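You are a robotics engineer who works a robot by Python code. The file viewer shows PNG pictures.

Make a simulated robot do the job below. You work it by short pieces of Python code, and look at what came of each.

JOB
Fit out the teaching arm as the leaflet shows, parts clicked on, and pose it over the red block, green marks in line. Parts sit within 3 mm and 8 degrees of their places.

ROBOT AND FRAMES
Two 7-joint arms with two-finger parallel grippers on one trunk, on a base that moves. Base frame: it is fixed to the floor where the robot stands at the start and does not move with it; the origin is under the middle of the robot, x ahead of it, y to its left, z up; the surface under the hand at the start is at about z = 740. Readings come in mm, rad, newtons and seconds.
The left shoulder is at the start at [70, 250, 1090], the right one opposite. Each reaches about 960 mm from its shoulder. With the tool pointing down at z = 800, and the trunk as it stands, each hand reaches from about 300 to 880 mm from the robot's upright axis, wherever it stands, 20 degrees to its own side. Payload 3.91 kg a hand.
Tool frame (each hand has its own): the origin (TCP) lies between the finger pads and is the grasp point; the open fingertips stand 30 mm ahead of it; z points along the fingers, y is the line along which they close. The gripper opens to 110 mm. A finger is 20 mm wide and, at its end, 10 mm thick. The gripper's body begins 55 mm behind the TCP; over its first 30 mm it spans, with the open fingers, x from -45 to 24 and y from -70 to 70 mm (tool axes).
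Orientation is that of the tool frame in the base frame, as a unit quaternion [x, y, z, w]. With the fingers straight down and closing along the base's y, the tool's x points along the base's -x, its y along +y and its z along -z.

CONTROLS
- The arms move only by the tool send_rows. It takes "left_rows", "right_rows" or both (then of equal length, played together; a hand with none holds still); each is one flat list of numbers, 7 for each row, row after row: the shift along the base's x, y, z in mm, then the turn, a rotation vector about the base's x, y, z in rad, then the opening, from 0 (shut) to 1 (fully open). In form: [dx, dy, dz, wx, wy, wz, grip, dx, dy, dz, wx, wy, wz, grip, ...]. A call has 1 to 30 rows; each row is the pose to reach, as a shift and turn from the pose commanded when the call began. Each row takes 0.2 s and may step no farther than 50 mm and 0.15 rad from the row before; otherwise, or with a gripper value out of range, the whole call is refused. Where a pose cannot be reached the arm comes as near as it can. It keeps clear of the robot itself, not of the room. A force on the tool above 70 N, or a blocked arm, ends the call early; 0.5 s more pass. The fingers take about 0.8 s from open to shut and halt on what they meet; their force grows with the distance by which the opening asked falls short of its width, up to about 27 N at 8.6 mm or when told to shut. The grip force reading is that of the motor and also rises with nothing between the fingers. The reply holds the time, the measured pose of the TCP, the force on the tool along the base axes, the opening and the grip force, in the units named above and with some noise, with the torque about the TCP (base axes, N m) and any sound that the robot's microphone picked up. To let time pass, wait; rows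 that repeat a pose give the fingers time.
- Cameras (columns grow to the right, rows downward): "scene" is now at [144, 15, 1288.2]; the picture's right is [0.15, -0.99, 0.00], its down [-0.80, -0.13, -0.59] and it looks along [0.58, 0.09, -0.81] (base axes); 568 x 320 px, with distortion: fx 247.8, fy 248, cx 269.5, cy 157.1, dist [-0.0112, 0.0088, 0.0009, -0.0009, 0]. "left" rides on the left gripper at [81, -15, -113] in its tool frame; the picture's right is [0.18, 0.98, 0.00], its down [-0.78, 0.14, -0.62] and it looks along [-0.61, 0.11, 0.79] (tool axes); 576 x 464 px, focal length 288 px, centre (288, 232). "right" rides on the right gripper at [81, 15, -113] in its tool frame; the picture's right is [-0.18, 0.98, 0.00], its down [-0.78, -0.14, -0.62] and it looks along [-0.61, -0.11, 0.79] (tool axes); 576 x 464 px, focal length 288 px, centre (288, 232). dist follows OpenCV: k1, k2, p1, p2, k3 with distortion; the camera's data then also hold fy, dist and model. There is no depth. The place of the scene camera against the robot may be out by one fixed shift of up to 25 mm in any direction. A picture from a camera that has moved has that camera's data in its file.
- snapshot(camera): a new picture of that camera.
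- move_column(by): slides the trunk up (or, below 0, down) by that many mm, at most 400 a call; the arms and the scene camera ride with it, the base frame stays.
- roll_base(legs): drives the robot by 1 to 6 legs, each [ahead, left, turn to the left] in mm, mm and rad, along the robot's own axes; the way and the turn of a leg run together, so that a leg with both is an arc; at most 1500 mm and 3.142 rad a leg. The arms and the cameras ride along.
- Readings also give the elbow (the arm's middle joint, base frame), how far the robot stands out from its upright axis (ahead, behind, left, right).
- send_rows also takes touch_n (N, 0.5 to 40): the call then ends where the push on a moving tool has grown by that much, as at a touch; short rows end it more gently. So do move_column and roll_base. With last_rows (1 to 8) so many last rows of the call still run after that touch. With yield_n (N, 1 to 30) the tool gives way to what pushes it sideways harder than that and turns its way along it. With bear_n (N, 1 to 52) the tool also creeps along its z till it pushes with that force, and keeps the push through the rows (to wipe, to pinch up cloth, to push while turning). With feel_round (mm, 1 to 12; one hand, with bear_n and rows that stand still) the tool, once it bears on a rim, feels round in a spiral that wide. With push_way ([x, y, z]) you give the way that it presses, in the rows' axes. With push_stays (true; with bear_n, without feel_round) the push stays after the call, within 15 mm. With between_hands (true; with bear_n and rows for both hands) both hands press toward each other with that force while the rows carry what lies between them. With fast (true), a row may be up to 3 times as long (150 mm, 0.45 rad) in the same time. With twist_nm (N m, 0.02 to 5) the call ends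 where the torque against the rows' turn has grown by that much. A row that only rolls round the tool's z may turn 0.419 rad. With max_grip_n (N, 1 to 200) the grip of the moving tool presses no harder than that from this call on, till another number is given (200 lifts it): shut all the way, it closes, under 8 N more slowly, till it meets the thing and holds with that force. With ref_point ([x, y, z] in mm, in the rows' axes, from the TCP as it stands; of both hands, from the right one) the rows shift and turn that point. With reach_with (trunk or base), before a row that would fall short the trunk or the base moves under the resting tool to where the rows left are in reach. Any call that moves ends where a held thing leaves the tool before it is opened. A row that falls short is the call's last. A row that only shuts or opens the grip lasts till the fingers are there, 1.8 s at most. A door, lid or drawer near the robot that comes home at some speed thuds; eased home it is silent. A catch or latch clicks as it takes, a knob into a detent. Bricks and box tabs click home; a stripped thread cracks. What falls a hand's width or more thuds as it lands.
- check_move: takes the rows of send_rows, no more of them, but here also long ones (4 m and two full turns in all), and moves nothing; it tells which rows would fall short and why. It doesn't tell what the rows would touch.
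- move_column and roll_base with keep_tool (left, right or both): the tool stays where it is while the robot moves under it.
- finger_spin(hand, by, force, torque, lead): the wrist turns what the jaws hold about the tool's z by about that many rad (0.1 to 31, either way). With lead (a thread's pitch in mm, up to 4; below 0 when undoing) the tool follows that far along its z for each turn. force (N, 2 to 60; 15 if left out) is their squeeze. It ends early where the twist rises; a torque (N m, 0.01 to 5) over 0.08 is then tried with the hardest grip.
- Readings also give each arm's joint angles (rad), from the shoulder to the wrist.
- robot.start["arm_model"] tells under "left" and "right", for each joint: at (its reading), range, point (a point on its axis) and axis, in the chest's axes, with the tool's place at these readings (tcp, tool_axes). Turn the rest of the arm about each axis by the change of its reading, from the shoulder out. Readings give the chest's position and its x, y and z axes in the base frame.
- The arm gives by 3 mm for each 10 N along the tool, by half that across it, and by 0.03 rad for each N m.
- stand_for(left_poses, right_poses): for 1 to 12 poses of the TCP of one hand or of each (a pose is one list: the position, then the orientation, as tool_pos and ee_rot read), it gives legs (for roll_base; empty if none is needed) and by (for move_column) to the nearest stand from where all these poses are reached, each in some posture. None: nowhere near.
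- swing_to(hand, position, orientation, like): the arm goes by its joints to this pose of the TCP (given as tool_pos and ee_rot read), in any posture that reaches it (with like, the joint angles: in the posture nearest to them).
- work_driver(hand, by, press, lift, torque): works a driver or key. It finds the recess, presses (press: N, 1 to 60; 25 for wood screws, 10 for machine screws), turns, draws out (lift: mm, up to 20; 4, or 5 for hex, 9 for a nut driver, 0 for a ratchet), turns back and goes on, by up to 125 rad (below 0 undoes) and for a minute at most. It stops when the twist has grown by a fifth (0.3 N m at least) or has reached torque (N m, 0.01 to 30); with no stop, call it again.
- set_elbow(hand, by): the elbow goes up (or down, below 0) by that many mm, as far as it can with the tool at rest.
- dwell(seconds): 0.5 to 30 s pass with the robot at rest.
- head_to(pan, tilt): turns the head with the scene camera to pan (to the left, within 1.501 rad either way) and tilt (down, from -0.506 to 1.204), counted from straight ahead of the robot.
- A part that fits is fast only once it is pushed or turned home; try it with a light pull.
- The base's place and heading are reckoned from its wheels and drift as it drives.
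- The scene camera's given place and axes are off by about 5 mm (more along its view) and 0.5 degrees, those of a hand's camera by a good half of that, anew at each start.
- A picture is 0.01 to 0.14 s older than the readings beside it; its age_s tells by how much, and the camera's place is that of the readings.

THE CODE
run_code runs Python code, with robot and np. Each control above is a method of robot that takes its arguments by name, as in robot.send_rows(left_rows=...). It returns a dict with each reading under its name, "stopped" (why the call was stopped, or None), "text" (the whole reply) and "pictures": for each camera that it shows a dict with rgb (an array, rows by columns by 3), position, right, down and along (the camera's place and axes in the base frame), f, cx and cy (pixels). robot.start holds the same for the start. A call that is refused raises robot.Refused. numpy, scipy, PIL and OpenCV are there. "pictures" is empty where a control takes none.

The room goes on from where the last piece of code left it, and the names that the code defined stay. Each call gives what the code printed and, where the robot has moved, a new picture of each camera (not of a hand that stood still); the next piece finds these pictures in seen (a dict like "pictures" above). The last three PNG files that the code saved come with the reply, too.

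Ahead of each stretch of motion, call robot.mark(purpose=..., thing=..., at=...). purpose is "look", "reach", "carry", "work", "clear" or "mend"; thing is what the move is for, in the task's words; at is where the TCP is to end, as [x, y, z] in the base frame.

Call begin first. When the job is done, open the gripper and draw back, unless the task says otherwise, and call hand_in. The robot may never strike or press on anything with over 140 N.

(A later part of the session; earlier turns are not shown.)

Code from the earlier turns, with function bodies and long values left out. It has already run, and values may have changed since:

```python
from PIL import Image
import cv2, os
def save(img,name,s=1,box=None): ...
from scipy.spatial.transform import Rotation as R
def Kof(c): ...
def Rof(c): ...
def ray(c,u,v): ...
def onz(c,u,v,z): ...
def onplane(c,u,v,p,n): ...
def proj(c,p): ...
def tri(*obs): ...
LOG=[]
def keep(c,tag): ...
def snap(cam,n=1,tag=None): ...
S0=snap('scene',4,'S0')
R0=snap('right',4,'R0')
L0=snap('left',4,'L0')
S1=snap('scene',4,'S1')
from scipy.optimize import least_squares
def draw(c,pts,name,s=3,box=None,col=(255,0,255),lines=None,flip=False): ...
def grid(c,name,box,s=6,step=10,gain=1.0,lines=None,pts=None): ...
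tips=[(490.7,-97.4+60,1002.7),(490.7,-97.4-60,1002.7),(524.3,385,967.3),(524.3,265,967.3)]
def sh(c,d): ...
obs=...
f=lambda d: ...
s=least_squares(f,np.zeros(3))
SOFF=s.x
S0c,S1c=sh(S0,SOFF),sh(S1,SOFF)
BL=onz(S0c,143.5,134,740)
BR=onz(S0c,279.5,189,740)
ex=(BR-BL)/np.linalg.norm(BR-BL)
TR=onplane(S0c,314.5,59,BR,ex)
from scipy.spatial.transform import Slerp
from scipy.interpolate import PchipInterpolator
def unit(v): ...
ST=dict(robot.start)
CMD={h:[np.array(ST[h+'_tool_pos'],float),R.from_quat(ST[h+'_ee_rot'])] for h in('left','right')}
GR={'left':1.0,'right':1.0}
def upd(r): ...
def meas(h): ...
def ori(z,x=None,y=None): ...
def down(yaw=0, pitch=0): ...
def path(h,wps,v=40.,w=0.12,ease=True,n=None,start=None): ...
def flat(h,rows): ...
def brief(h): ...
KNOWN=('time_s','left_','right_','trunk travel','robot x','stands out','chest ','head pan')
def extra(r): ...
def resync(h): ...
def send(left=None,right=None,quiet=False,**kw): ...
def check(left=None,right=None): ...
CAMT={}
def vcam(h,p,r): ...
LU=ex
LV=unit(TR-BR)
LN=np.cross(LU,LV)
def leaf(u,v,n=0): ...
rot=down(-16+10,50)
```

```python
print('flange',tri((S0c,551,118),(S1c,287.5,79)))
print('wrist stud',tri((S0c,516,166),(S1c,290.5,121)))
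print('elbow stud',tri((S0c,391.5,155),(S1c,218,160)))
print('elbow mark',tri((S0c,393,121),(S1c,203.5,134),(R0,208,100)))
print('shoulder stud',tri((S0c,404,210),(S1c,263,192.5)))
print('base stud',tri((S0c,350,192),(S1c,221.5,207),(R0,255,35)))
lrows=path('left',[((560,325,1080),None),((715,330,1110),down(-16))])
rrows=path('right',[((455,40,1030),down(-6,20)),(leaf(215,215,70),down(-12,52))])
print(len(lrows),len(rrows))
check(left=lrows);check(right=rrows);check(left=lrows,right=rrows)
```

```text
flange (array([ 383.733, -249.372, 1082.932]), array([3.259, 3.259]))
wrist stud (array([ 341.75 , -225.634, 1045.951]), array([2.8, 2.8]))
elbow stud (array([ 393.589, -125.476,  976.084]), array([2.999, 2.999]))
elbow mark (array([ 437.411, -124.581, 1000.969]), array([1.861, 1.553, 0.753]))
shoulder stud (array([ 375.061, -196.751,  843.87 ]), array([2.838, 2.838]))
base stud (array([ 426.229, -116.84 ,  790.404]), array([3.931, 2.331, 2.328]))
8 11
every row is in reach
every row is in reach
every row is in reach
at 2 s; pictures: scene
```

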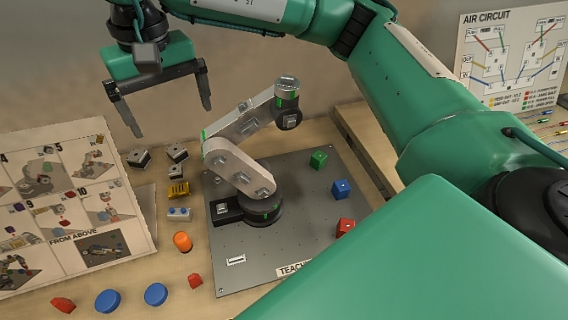

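```python
def snapf(cam,n=8,tag=None):
    cs=[robot.snapshot(camera=cam)['pictures'][cam] for i in range(n)]
    c=dict(cs[-1]); c['flt']=np.mean([x['rgb'].astype(np.float32) for x in cs],0)
    c['rgb']=np.clip(c['flt']+.5,0,255).astype(np.uint8)
    for k in ('position','right','down','along'): c[k]=np.mean([x[k] for x in cs],0)
    c['noise']=np.std([x['rgb'].astype(np.float32) for x in cs],0).mean()
    c['spread']=np.std([x['position'] for x in cs],0)
    if cam!='scene': c['tcp']=meas(cam)
    c['cam']=cam
    LOG.append((tag or cam,c)); return c
def deconv(img,sig=1.2,lam=0.004):
    img=img.astype(np.float32); pad=16
    im=cv2.copyMakeBorder(img,pad,pad,pad,pad,cv2.BORDER_REFLECT)
    fy=np.fft.fftfreq(im.shape[0])[:,None];fx=np.fft.rfftfreq(im.shape[1])[None]
    H=np.exp(-2*np.pi**2*sig**2*(fx**2+fy**2))
    W=H/(H**2+lam*(4*(np.sin(np.pi*fx)**2+np.sin(np.pi*fy)**2)))
    out=np.stack([np.fft.irfft2(np.fft.rfft2(im[...,k])*W,im.shape[:2]) for k in range(3)],-1)
    return np.clip(out[pad:-pad,pad:-pad],0,255).astype(np.uint8)
import time
t=time.time();L0=snapf('left',16);print(time.time()-t,L0['noise'],L0['spread'])
ims=[cv2.resize(deconv(L0['flt'],s,0.002)[::-1,::-1][200:440,190:450],None,fx=3,fy=3,interpolation=cv2.INTER_CUBIC) for s in(1.0,1.4)]
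Image.fromarray(np.hstack(ims)).save('a.png')
```

```text
5.10868501663208 3.431128 [0. 0. 0.]
at 2 s; pictures: a.png
```

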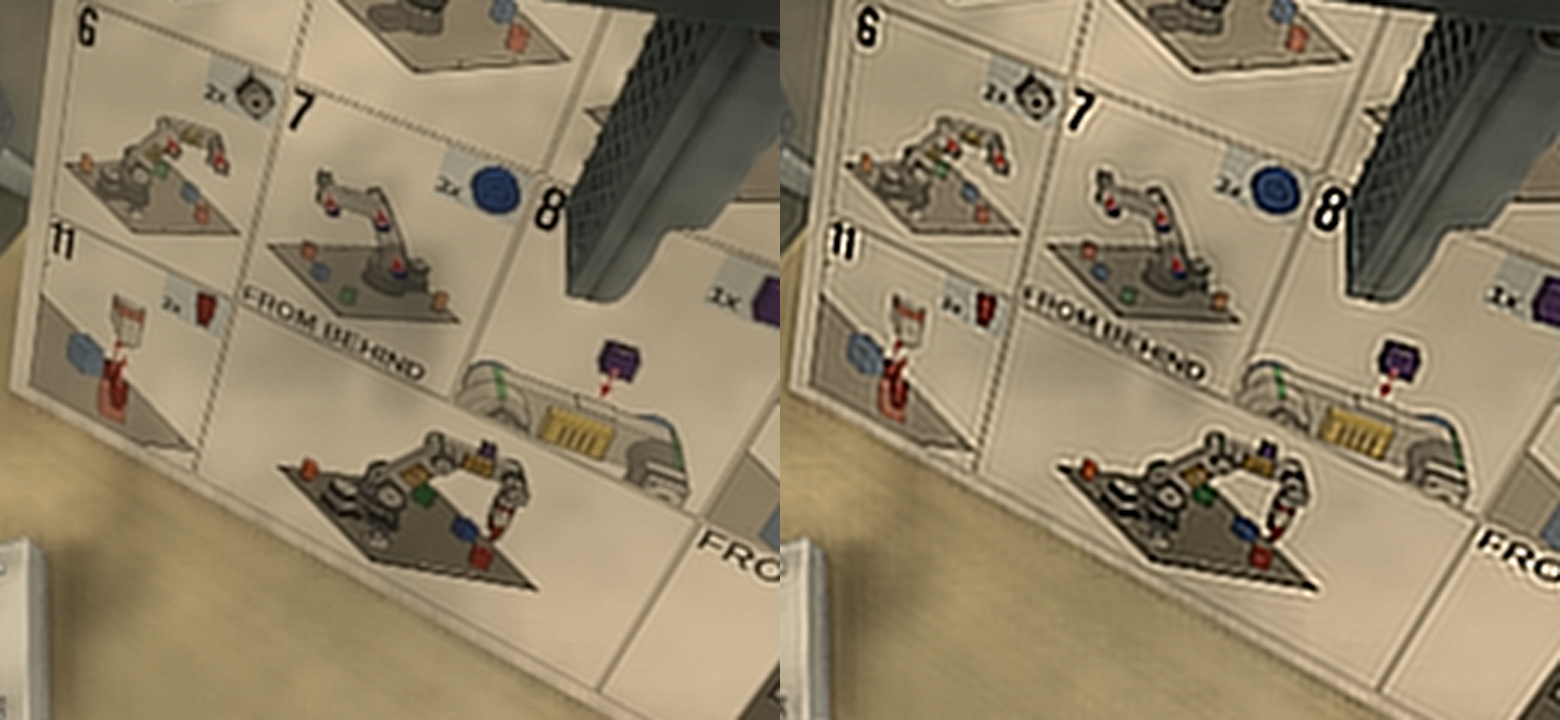

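```python
rotL=down(-18,58)
p=leaf(125,240,66)
print(p,[(p+rotL.apply([x,y,30])-BL)@LN for x,y in((-10,65),(-10,-65),(10,65),(10,-65))])
rows=path('left',[(p,rotL)])
check(left=rows)
robot.mark(purpose='look',thing='leaflet',at=list(map(float,p)))
send(left=rows)
LA=snapf('left',12,'LA')
def rect(c,u0,u1,v0,v1,s=4,sig=1.0):
    img=deconv(c['flt'],sig,0.003) if sig else c['rgb']
    U,V=np.meshgrid(np.arange(u0,u1,1/s),np.arange(v1,v0,-1/s))
    Pw=BL+U[...,None]*LU+V[...,None]*LV
    q=proj(c,Pw.reshape(-1,3)).reshape(U.shape+(2,)).astype(np.float32)
    return cv2.remap(img,q[...,0],q[...,1],cv2.INTER_LANCZOS4)
Image.fromarray(rect(LA,-10,290,140,310,6)).save('a.png')
```

```text
[571.259 311.359 982.546] [np.float64(33.329459873176894), np.float64(37.55880601472459), np.float64(34.59284996257384), np.float64(38.82219610412142)]
every row is in reach
  >> left joints allow a turn about the tool's z of: [3.84, -3.665]
left pos [570.1 310.  983.6] dcmd [-1.159 -1.359  1.054] drot [-0.001  0.     0.001] F [-0.6, 0.8, 0.9] T [-0.02, -0.01, -0.01] grip 110.0 0.1 
   q [0.909, 1.307, -0.836, 2.274, 0.873, -0.92, 0.756] elb [173.7, 630.5, 1026.1]
at 5 s; pictures: scene, left, a.png
```

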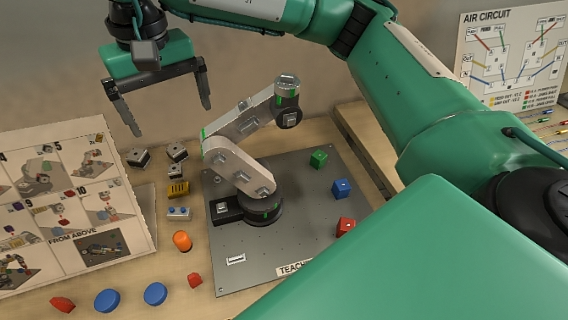

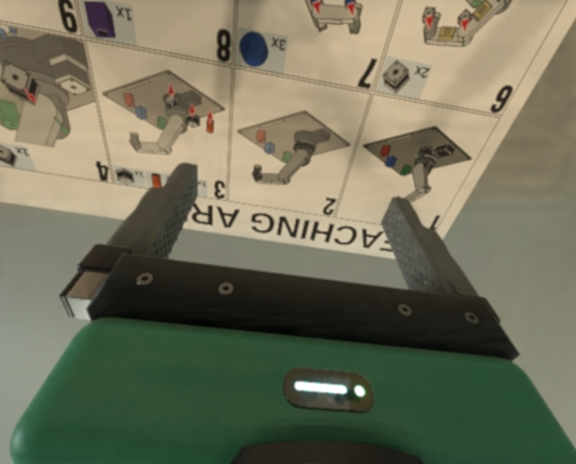

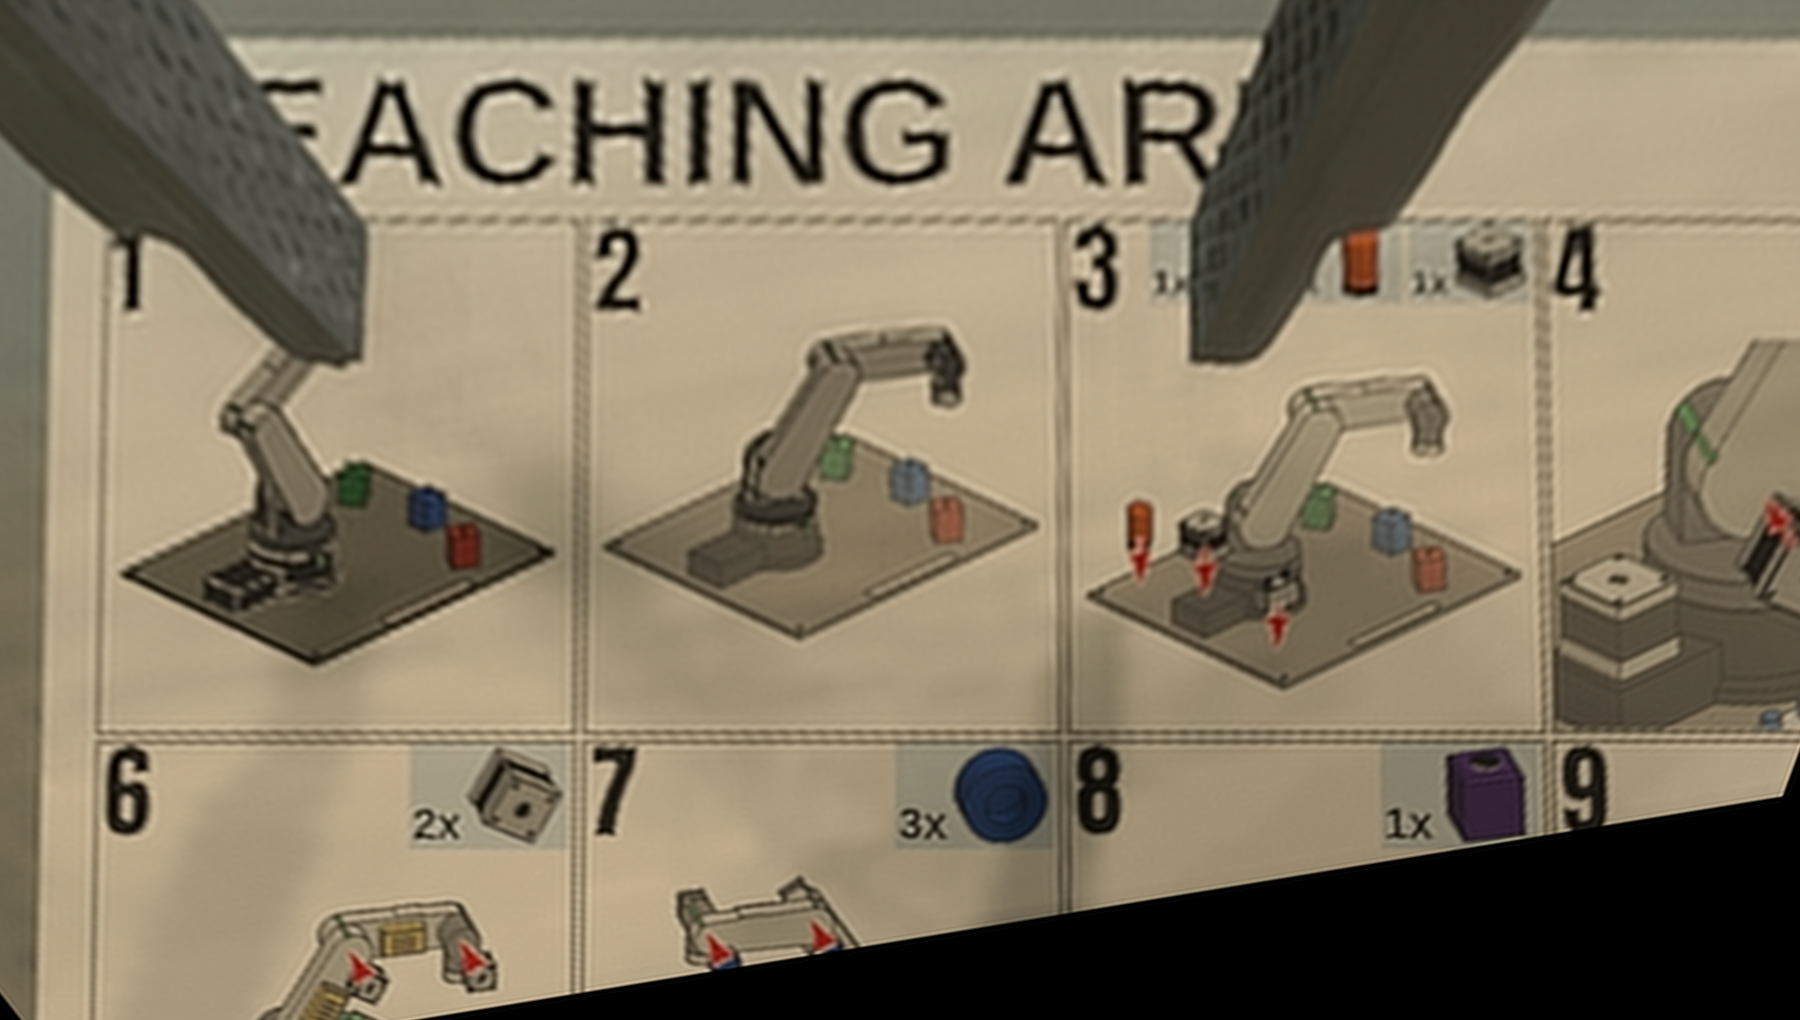

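```python
p=leaf(300,240,62)
robot.mark(purpose='look',thing='leaflet',at=list(map(float,p)))
send(left=path('left',[(p,rotL)]))
LB=snapf('left',12,'LB')
Image.fromarray(rect(LB,155,425,150,280,6.5)).save('a.png')
p=leaf(300,150,60)
robot.mark(purpose='look',thing='leaflet',at=list(map(float,p)))
send(left=path('left',[(p,rotL)]))
LC=snapf('left',12,'LC')
Image.fromarray(rect(LC,155,425,55,195,6.5)).save('b.png')
```

```text
>> left joints allow a turn about the tool's z of: [5.061, -3.142]
left pos [522.6 140.4 984.6] dcmd [-4.157 -1.675  3.954] drot [-0.001  0.     0.001] F [-0.3, -0.8, 1.3] T [-0.01, 0.02, 0.04] grip 110.0 0.1 
   q [1.025, 0.815, -0.983, 2.442, 0.543, -1.471, 1.038] elb [319.8, 531.4, 950.0]
  >> left joints allow a turn about the tool's z of: [5.061, -3.142]
left pos [486.2 155.5 902.4] dcmd [-1.131  2.208  1.902] drot [-0.001  0.     0.001] F [-0.7, 0.1, -0.1] T [0.02, 0.0, -0.04] grip 110.0 0.0 
   q [0.787, 0.913, -1.065, 2.513, 0.278, -1.347, 1.093] elb [260.4, 556.5, 915.3]
at 8 s; pictures: scene, left, a.png, b.png
```

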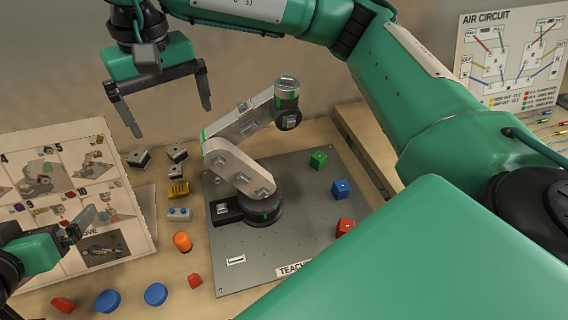

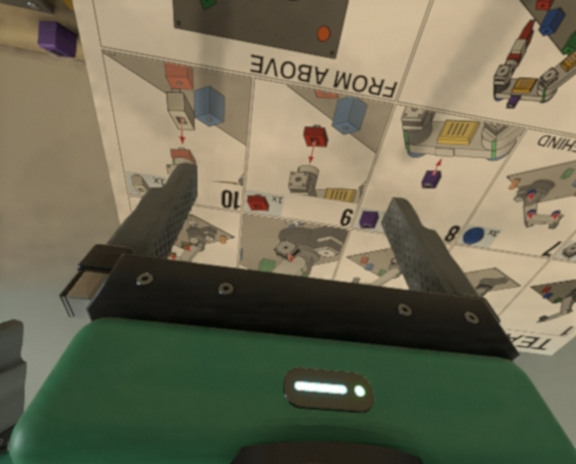

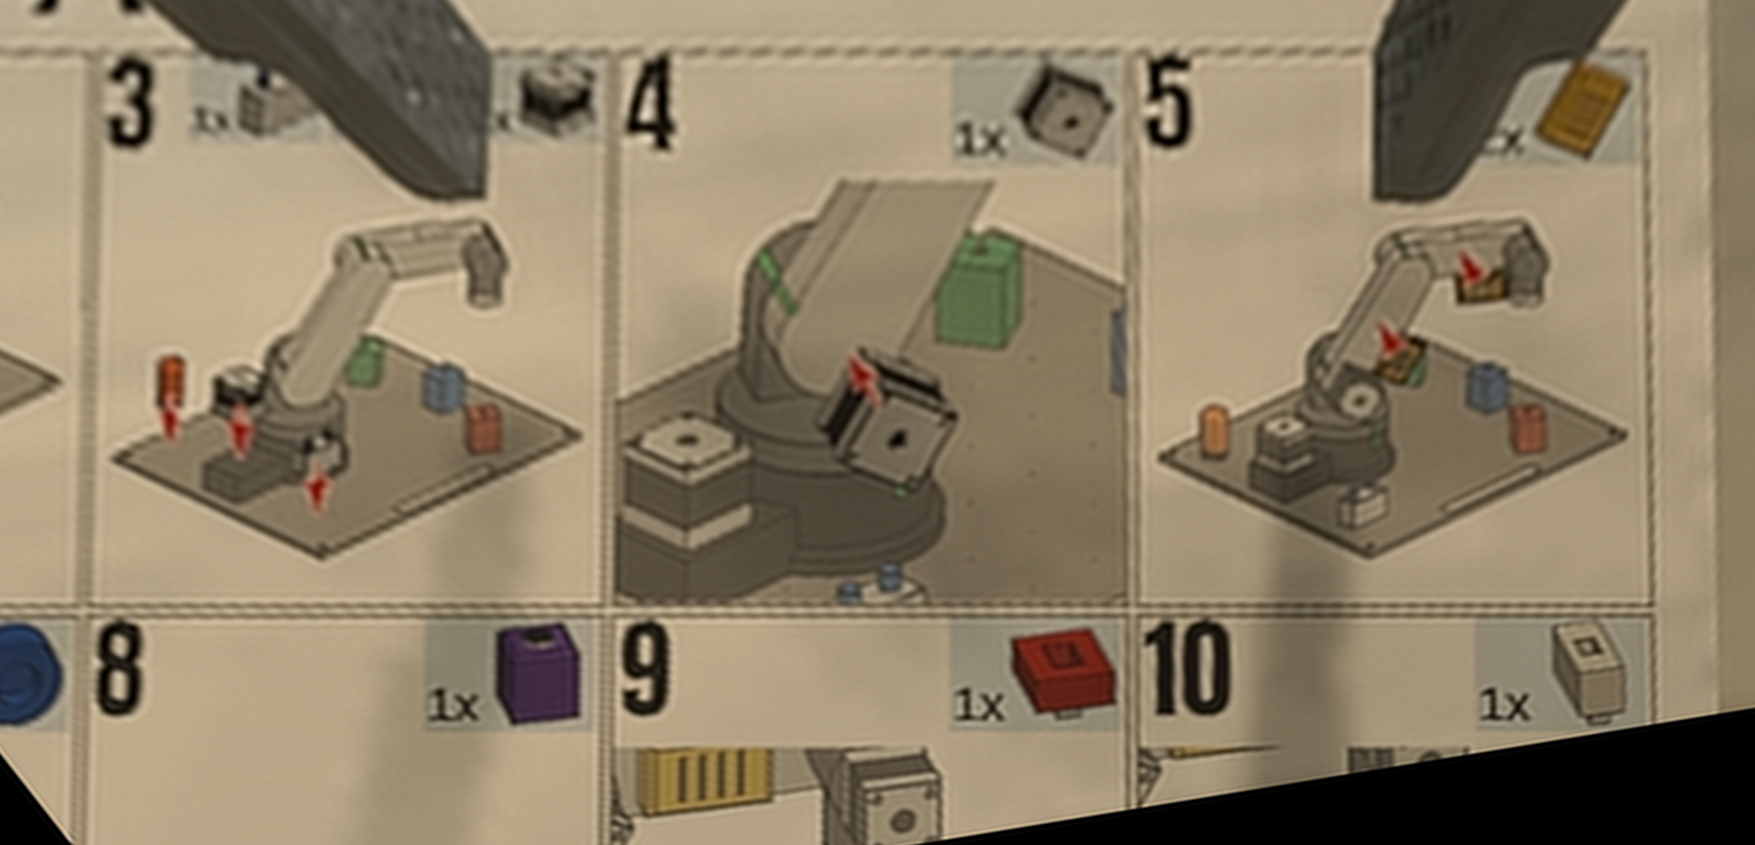

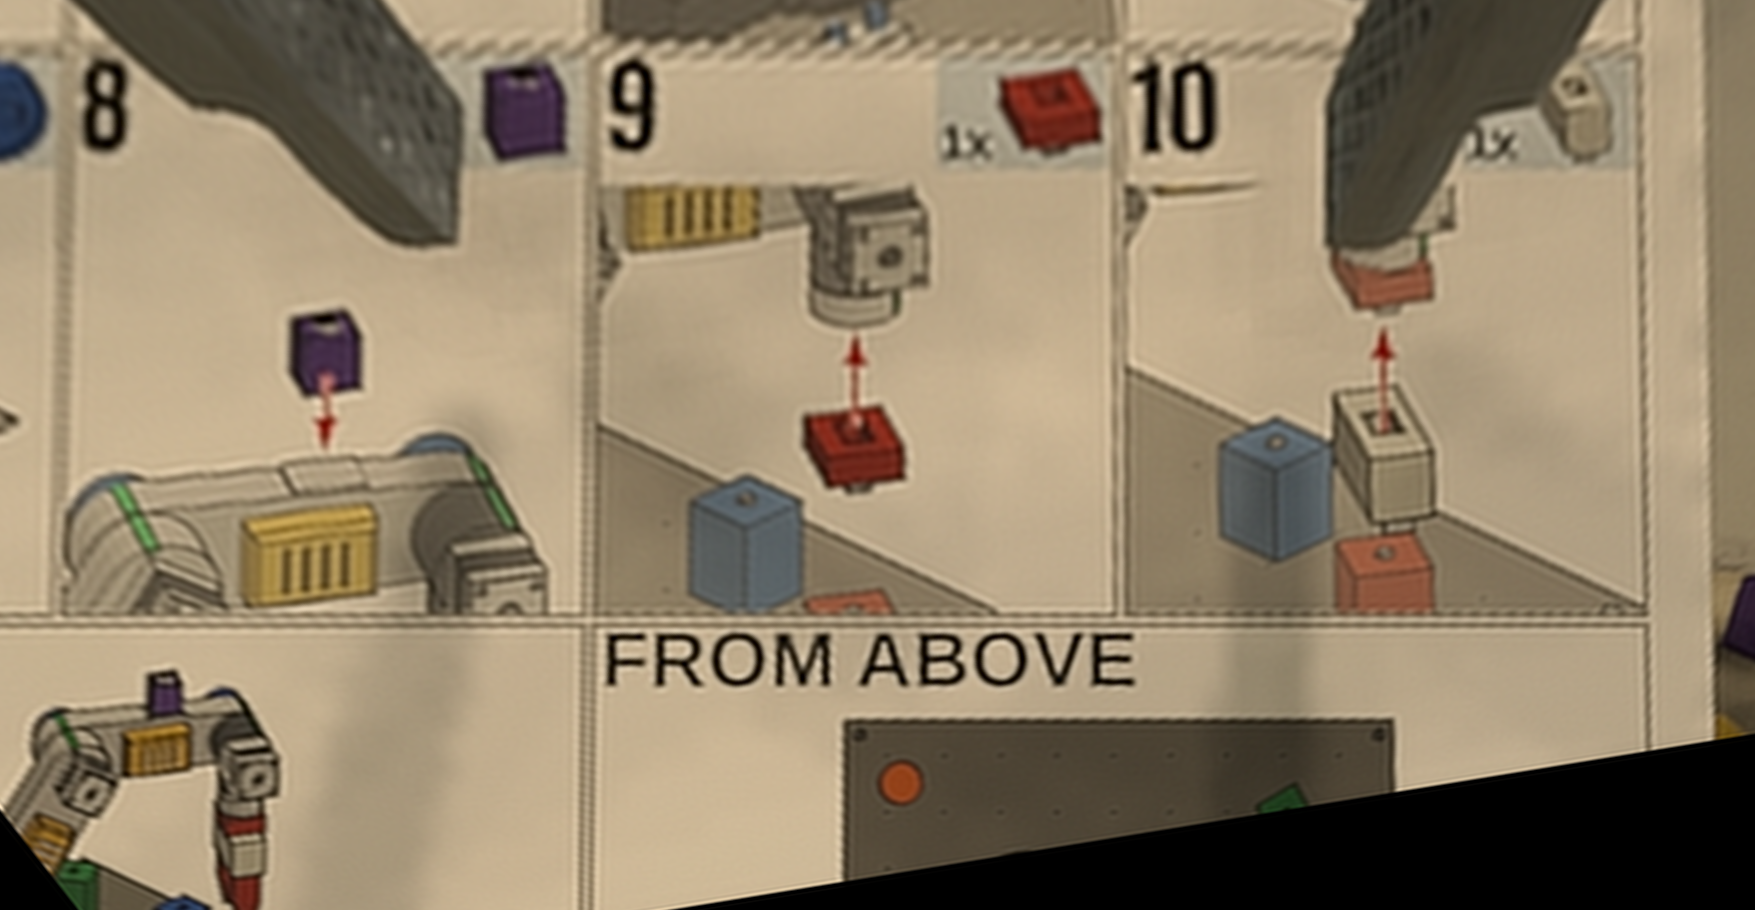

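```python
p=leaf(135,92,60)
rows=path('left',[(p,rotL)])
check(left=rows)
robot.mark(purpose='look',thing='leaflet',at=list(map(float,p)))
send(left=rows)
LD=snapf('left',12,'LD')
Image.fromarray(rect(LD,0,260,0,180,7)).save('a.png')
R0=snapf('right',12,'R0')
Image.fromarray(rect(R0,260,425,0,110,8,sig=0.5)).save('b.png')
```

```text
every row is in reach
  >> left joints allow a turn about the tool's z of: [4.189, -1.92]
left pos [505.  321.6 852.8] dcmd [-0.983  2.067  3.341] drot [-0.003  0.     0.   ] F [0.1, -0.1, -0.8] T [0.01, 0.04, -0.03] grip 110.0 0.0 
   q [0.585, 1.443, -1.005, 2.358, 0.276, -0.656, 1.155] elb [115.7, 642.2, 1039.0]
at 9 s; pictures: scene, left, a.png, b.png
```

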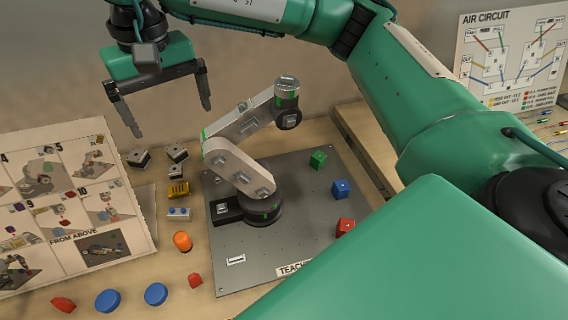

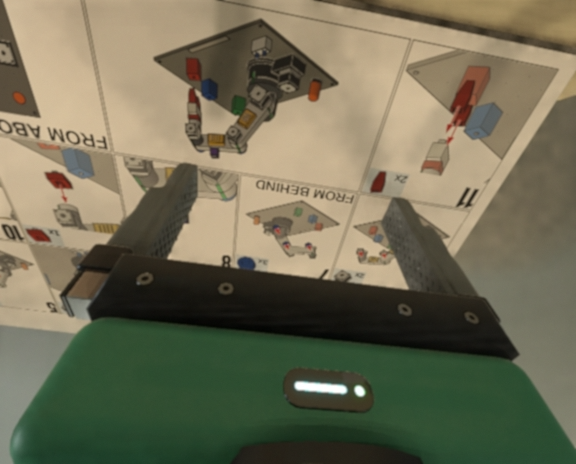

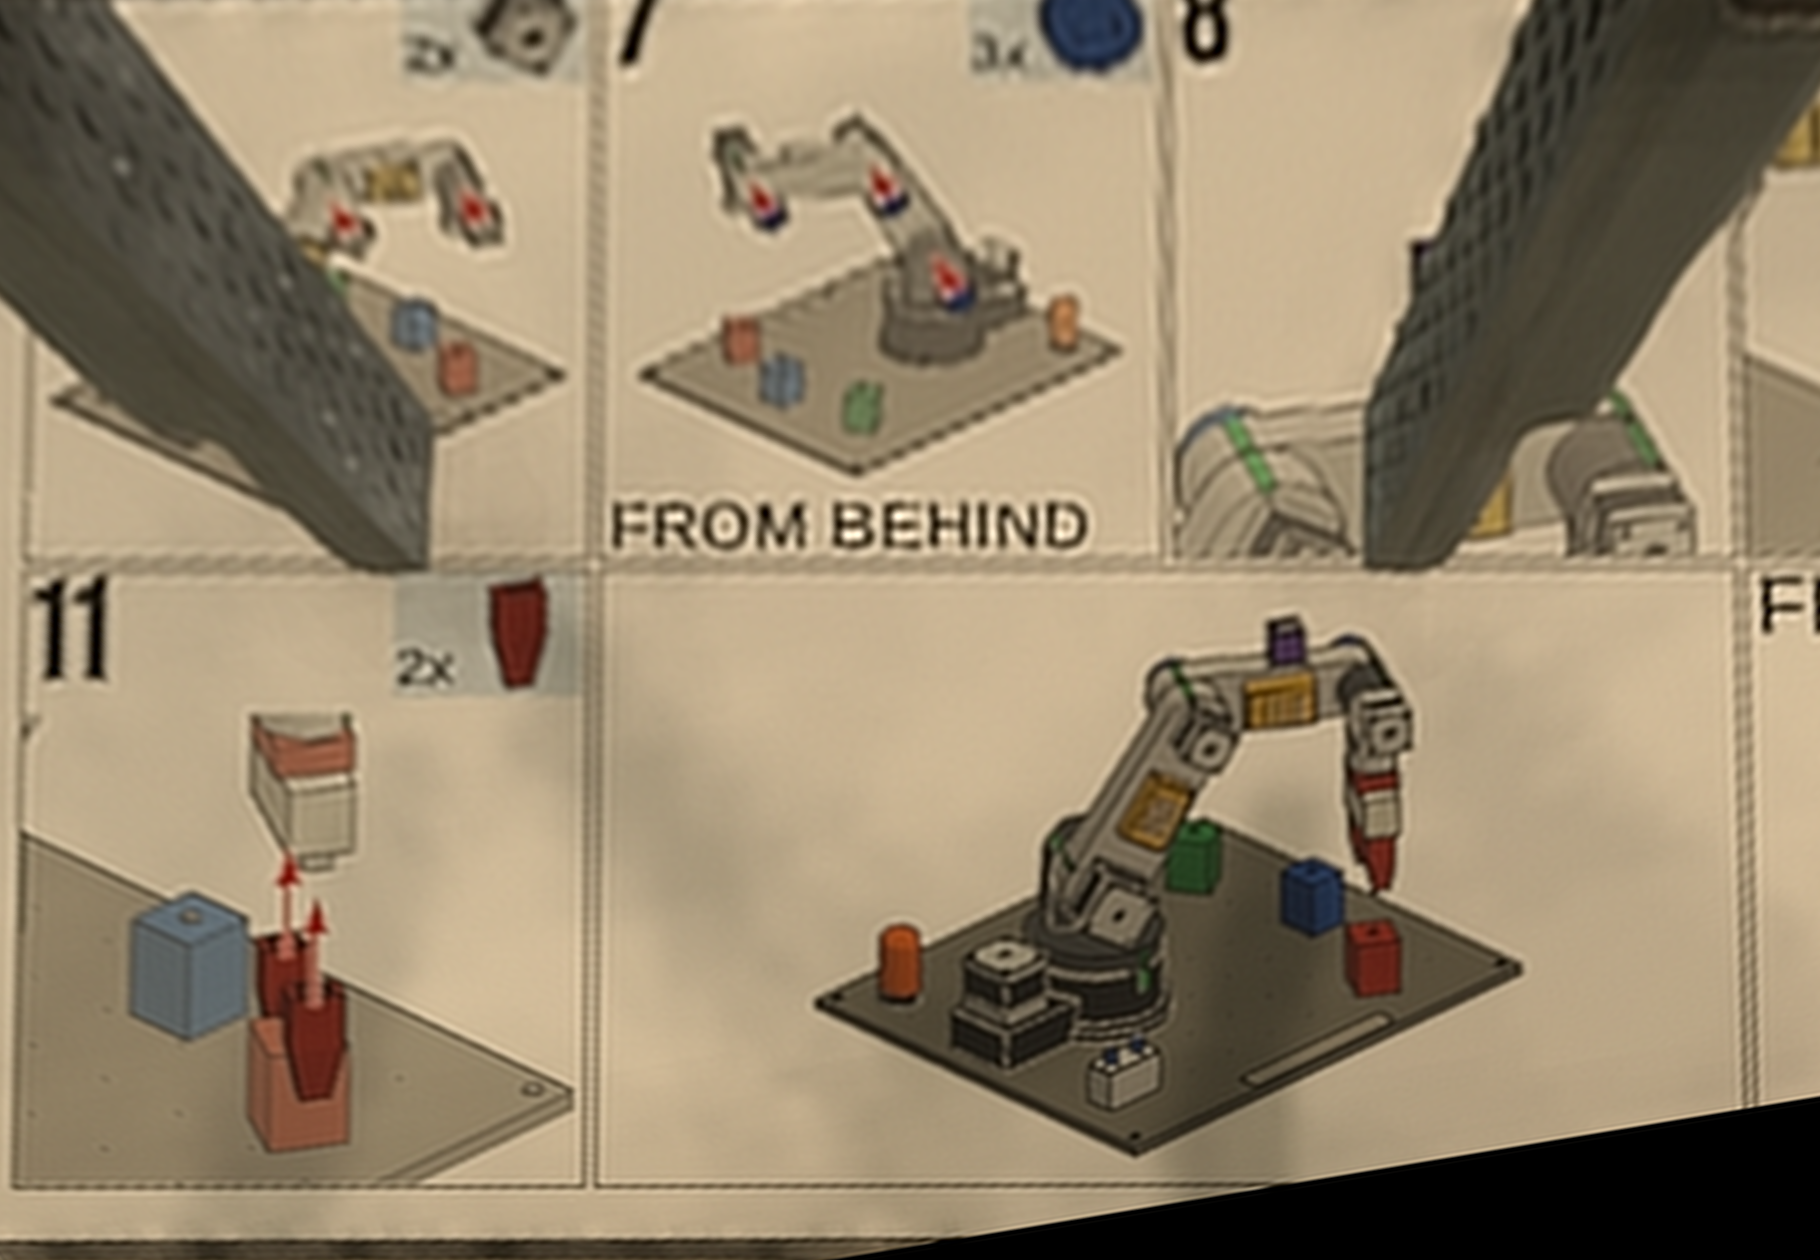

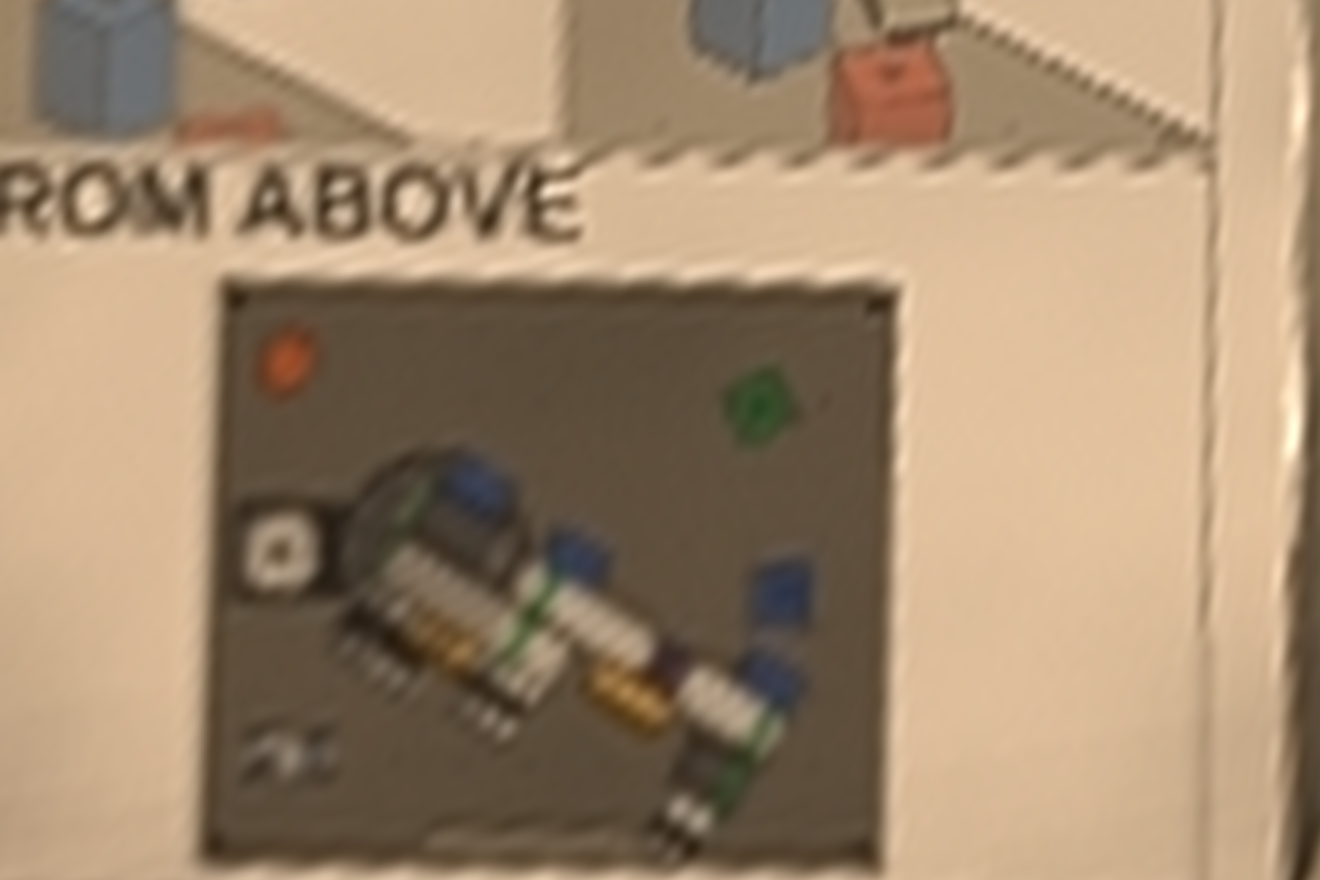

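```python
def tcp_from(c):
    h=c['cam']; M=Rof(c)@CAMT[h][1].T; r=R.from_matrix(M); return np.array(c['position'])-r.apply(CAMT[h][0]),r
for c in(LA,LB,LC,LD): print(tcp_from(c)[0],c['tcp'][0],c['spread'])
A_=unit([0.962,-0.274,0]);B_=np.cross([0,0,1],A_)
FL0=np.array([281.7,-24.9,740])
for uv in((0,192),(160,222),(330,234),(410,243)):
    q=onz(R0,*uv,740)-FL0; print('back edge',q@A_,q@B_)
print('leaf top',(TR-FL0)@A_,(TR-FL0)@B_,'leaf bottom',(BR-FL0)@A_,(BL-FL0)@B_)
p=np.array([694,205,1090.])
print((p-FL0)@A_)
rows=path('left',[(leaf(150,290,85),down(-17,35)),((625,235,1092),down(-16,15)),(p,down(-16,0))])
check(left=rows)
print(min((q+r.apply([x,y,30])-BL)@LN if (q+r.apply([x,y,30])-BL)@LV<320 else 99 for q,r,g in rows for x in(-10,10) for y in(-65,65)))
robot.mark(purpose='look',thing='parts behind the leaflet',at=list(map(float,p)))
send(left=rows)
LE=snapf('left',12,'LE')
save(deconv(LE['flt'],1.0,.003)[::-1,::-1],'a.png',3,(0,200,576,464))
```

```text
[570.75  311.173 983.832] [570.1 310.  983.6] [0. 0. 0.]
[523.747 139.021 983.299] [522.6 140.4 984.6] [0. 0. 0.]
[487.555 155.704 901.865] [486.2 155.5 902.4] [0. 0. 0.]
[505.263 321.401 850.302] [505.  321.6 852.8] [0. 0. 0.]
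back edge 416.65723796114406 -457.79001850413556
back edge 452.0047122431835 -211.8973343868431
back edge 449.09102629727516 86.31514592137184
back edge 455.3418300530214 236.2004568589333
leaf top 273.4246583146936 106.67442491184174 leaf bottom 130.5365125958812 527.6987439173074
333.5532874164426
every row is in reach
33.71229171570917
  >> left joints allow a turn about the tool's z of: [3.316, -2.443]
left pos [ 694.6  203.8 1091.8] dcmd [ 0.6 -1.2  1.8] drot [-0.    -0.002 -0.002] F [-0.4, -1.2, -0.4] T [-0.02, 0.01, 0.01] grip 110.0 0.1 
   q [1.824, 0.515, -1.475, 1.234, 1.707, -1.848, 0.466] elb [416.8, 430.7, 1177.3]
at 12 s; pictures: scene, left, a.png
```

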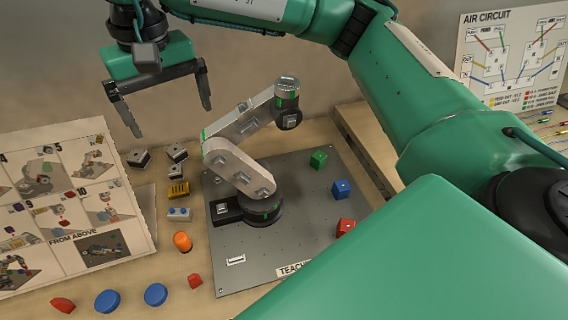

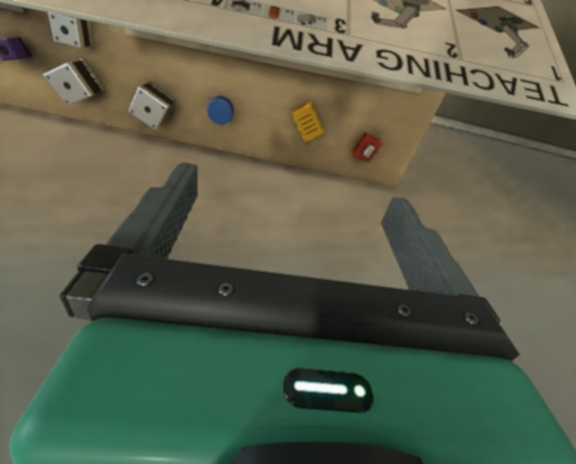

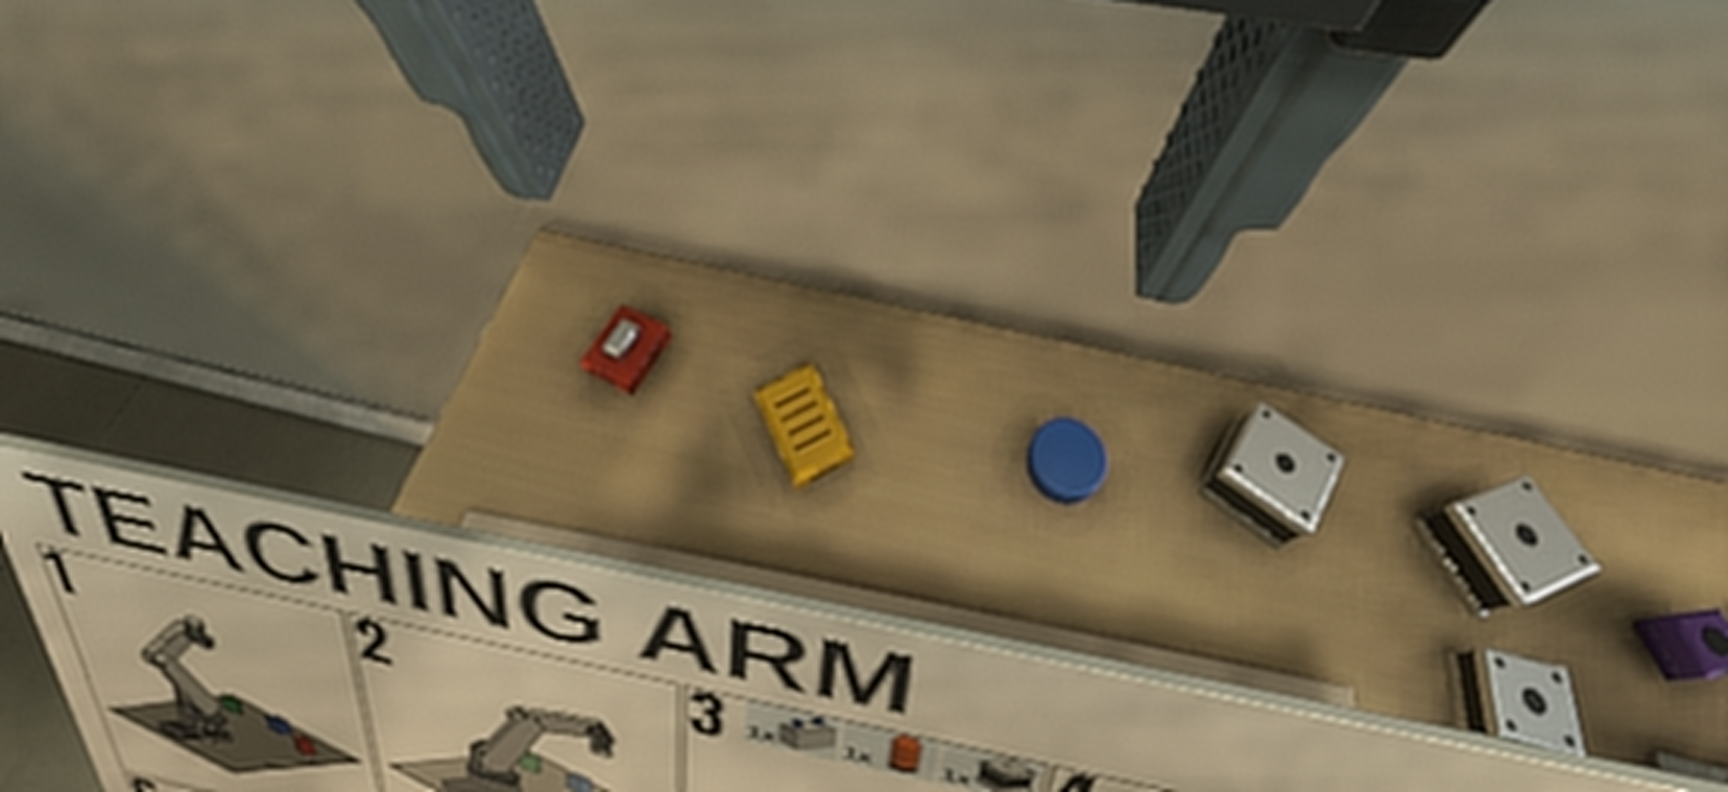

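```python
def T(p): q=np.array(p)-FL0; return np.array([q@A_,q@B_,q[2]])
def W(a,b,z): return FL0+A_*a+B_*b+np.array([0,0,z])
def fl(x,y,s=3,y0=200): return (575-((x+.5)/s-.5),463-((y+.5)/s-.5+y0))
for n,(x,y),z in (('adapter',(624,343),757),('yellow2',(805,422),755),('blue3',(1067,457),752),('motorA',(1284,463),778),('motorB',(1526,534),778),('small',(1534,700),770),('tableBL',(543,228),740),('back',(1720,475),740),('footL',(467,513),742),('footR',(1352,690),742)):
    p=onz(LE,*fl(x,y),z); print(n,p,T(p))
def fr(x,y): return fl(x,y,3,150)
print('motorA',tri((LE,*fl(1284,463)),(R0,*fr(616,259))))
print('motorB',tri((LE,*fl(1526,534)),(R0,*fr(806,295))))
print('small',tri((LE,*fl(1534,700)),(R0,*fr(767,413))))
print('purple',tri((LE,*fl(1716,640)),(R0,*fr(958,370))))
print('footR',tri((LE,*fl(1352,690)),(R0,*fr(654,438))))
for n,(u,v),z in(('white',(137,154),770),('small2',(171,172),770),('finger1',(209,179),755),('blue1',(232,197),752),('blue2',(262,218),752),('finger2',(294,232),755),('beacon',(302,203),745),('box',(312,172),765),('yellow1',(321,152),755),('boxstud',(335,244),750),('beaconstud',(359,166),750),('red',(478,311),790),('blue',(502,266),790),('green',(491,216),790)):
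    p=onz(S0c,u,v,z); print(n,p,T(p))
S1=snapf('scene',16,'S1');S1c=sh(S1,SOFF)
grid(S1,'a.png',(190,65,370,300),5)
```

```text
adapter [805.798 322.328 757.   ] [408.935 477.512  17.   ]
yellow2 [754.982 228.172 755.   ] [385.856 373.038  15.   ]
blue3 [725.408  98.879 752.   ] [392.83  240.589  12.   ]
motorA [705.931   4.763 778.   ] [399.879 144.737  38.   ]
motorB [665.729 -90.762 778.   ] [387.381  41.854  38.   ]
small [607.588 -64.293 770.   ] [324.214  51.384  30.   ]
tableBL [891.683 380.556 740.   ] [475.585 557.039   0.   ]
back [ 686.139 -230.697  740.   ] [445.343 -87.138   0.   ]
footL [732.193 397.313 742.   ] [317.606 529.466   2.   ]
footR [618.795  -4.425 742.   ] [318.593 112.032   2.   ]
motorA (array([708.768,  -0.182, 770.08 ]), array([1.408, 1.408]))
motorB (array([667.78 , -98.182, 769.231]), array([1.328, 1.328]))
small (array([608.084, -70.4  , 761.432]), array([0.826, 0.826]))
purple (array([ 620.406, -170.405,  750.708]), array([0.748, 0.748]))
footR (array([619.765, -10.332, 731.033]), array([1.088, 1.088]))
white [463.336 408.95  770.   ] [ 55.844 467.01   30.   ]
small2 [425.457 303.338 770.   ] [ 48.344 355.062  30.   ]
finger1 [428.965 213.227 755.   ] [ 76.403 269.359  15.   ]
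blue1 [392.15  147.372 752.   ] [ 59.035 195.938  12.   ]
blue2 [352.679  69.933 752.   ] [ 42.287 110.649  12.   ]
finger2 [331.393  -2.444 755.   ] [41.641 35.21  15.   ]
beacon [405.529 -14.532 745.   ] [116.253  43.892   5.   ]
box [480.954 -30.654 765.   ] [193.209  49.048  25.   ]
yellow1 [553.226 -51.542 755.   ] [268.438  48.756  15.   ]
boxstud [321.129 -89.228 750.   ] [ 55.542 -51.067  10.   ]
beaconstud [ 527.417 -149.148  750.   ] [270.353 -52.187  10.   ]
red [ 234.201 -315.346  790.   ] [  33.879 -292.347   50.   ]
blue [ 315.189 -382.15   790.   ] [ 130.069 -334.412   50.   ]
green [ 414.537 -397.928  790.   ] [ 229.939 -322.372   50.   ]
at 12 s; pictures: a.png
```

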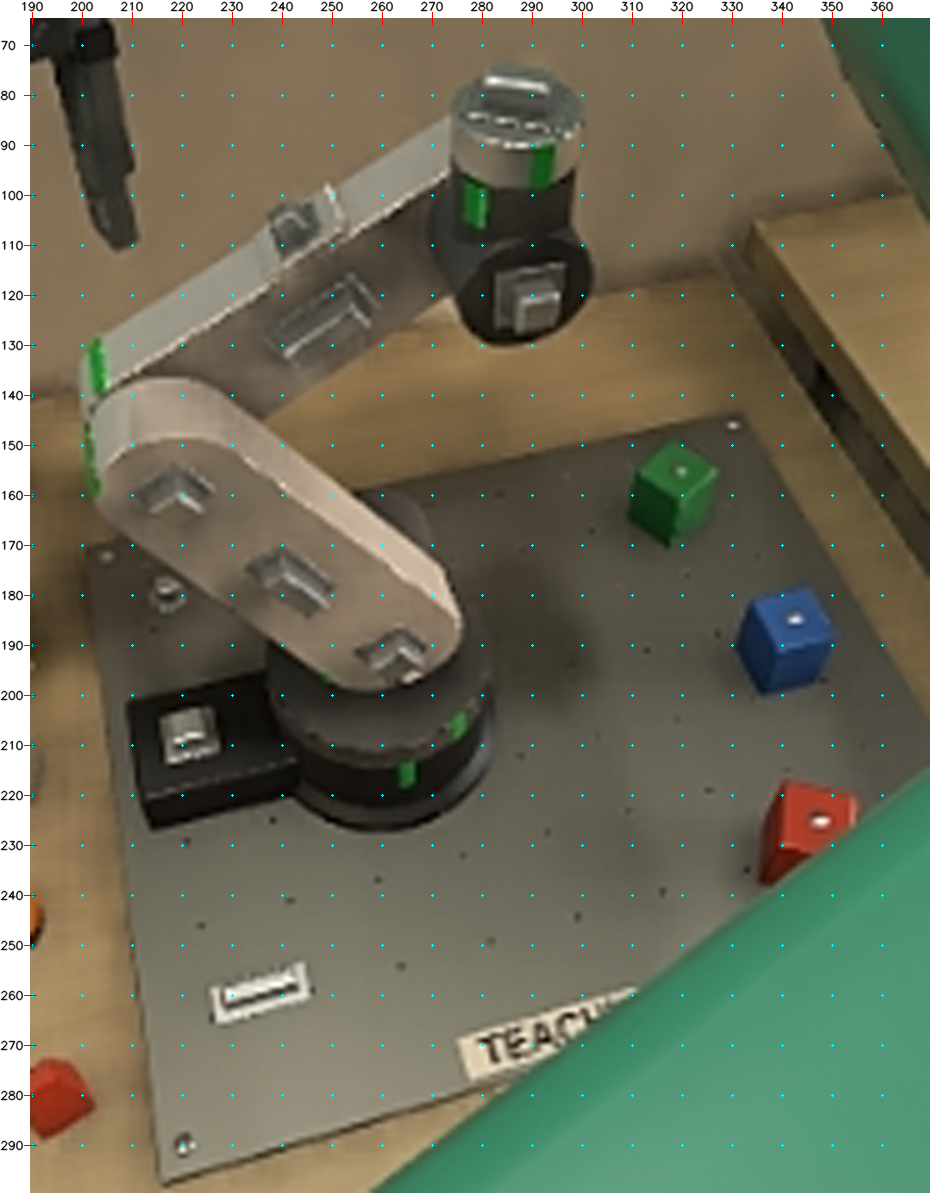

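```python
robot.mark(purpose='reach',thing='parts and teaching arm (raise the trunk to work from above)',at=[694.,205.,1340.])
r=robot.move_column(by=250); upd(r); print(r['text'])
for h in CMD: CMD[h][0]=CMD[h][0]+[0,0,250]
S2=snapf('scene',16,'S2');R2=snapf('right',12,'R2');L2=snapf('left',12,'L2')
print(S2['position']-S1['position'],tcp_from(R2)[0],tcp_from(L2)[0])
save(S2['rgb'],'a.png',3)
save(R2['rgb'][::-1,::-1],'b.png',3,(0,180,576,464))
```

```text
time_s: 15.7
left_tool_pos: [694.5, 203.2, 1341.1]
left_ee_rot: [0.14, 0.99, 0.0, 0.001]
left_wrist_force: [-0.1, 0.3, -0.5]
left_torque: [-0.01, 0.03, 0.02]
left_grip_width: 110.0
left_grip_force: 0.0
left_joint angles: [1.819, 0.52, -1.473, 1.243, 1.703, -1.845, 0.469]
left_elbow: [414.4, 431.6, 1430.9]
right_tool_pos: [490.7, -98.6, 1281.6]
right_ee_rot: [0.0, 1.0, 0.001, -0.001]
right_wrist_force: [0.4, -0.6, -0.8]
right_torque: [0.03, -0.02, 0.01]
right_grip_width: 109.8
right_grip_force: 0.1
right_joint angles: [1.58, 0.546, -1.211, 1.963, -1.419, 1.901, -1.7]
right_elbow: [422.4, -441.2, 1351.1]
trunk travel left (down, up): [-775.0, 165.0]
robot x, y, heading: [0.9, 0.7, -0.002]
stands out: [750.0, 290.0, 508.0, 519.0]
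chest position: [5.8, 0.3, 1341.6]
chest axes: [[1.0, 0.0, -0.0047], [0.0, 1.0, -0.0001], [0.0047, 0.0001, 1.0]]
head pan, tilt: [-0.6, 0.85]
[  1.7  -0.4 251.4] [ 491.931  -98.109 1282.01 ] [ 695.35   204.128 1340.317]
at 16 s; pictures: scene, right, left, a.png, b.png
```

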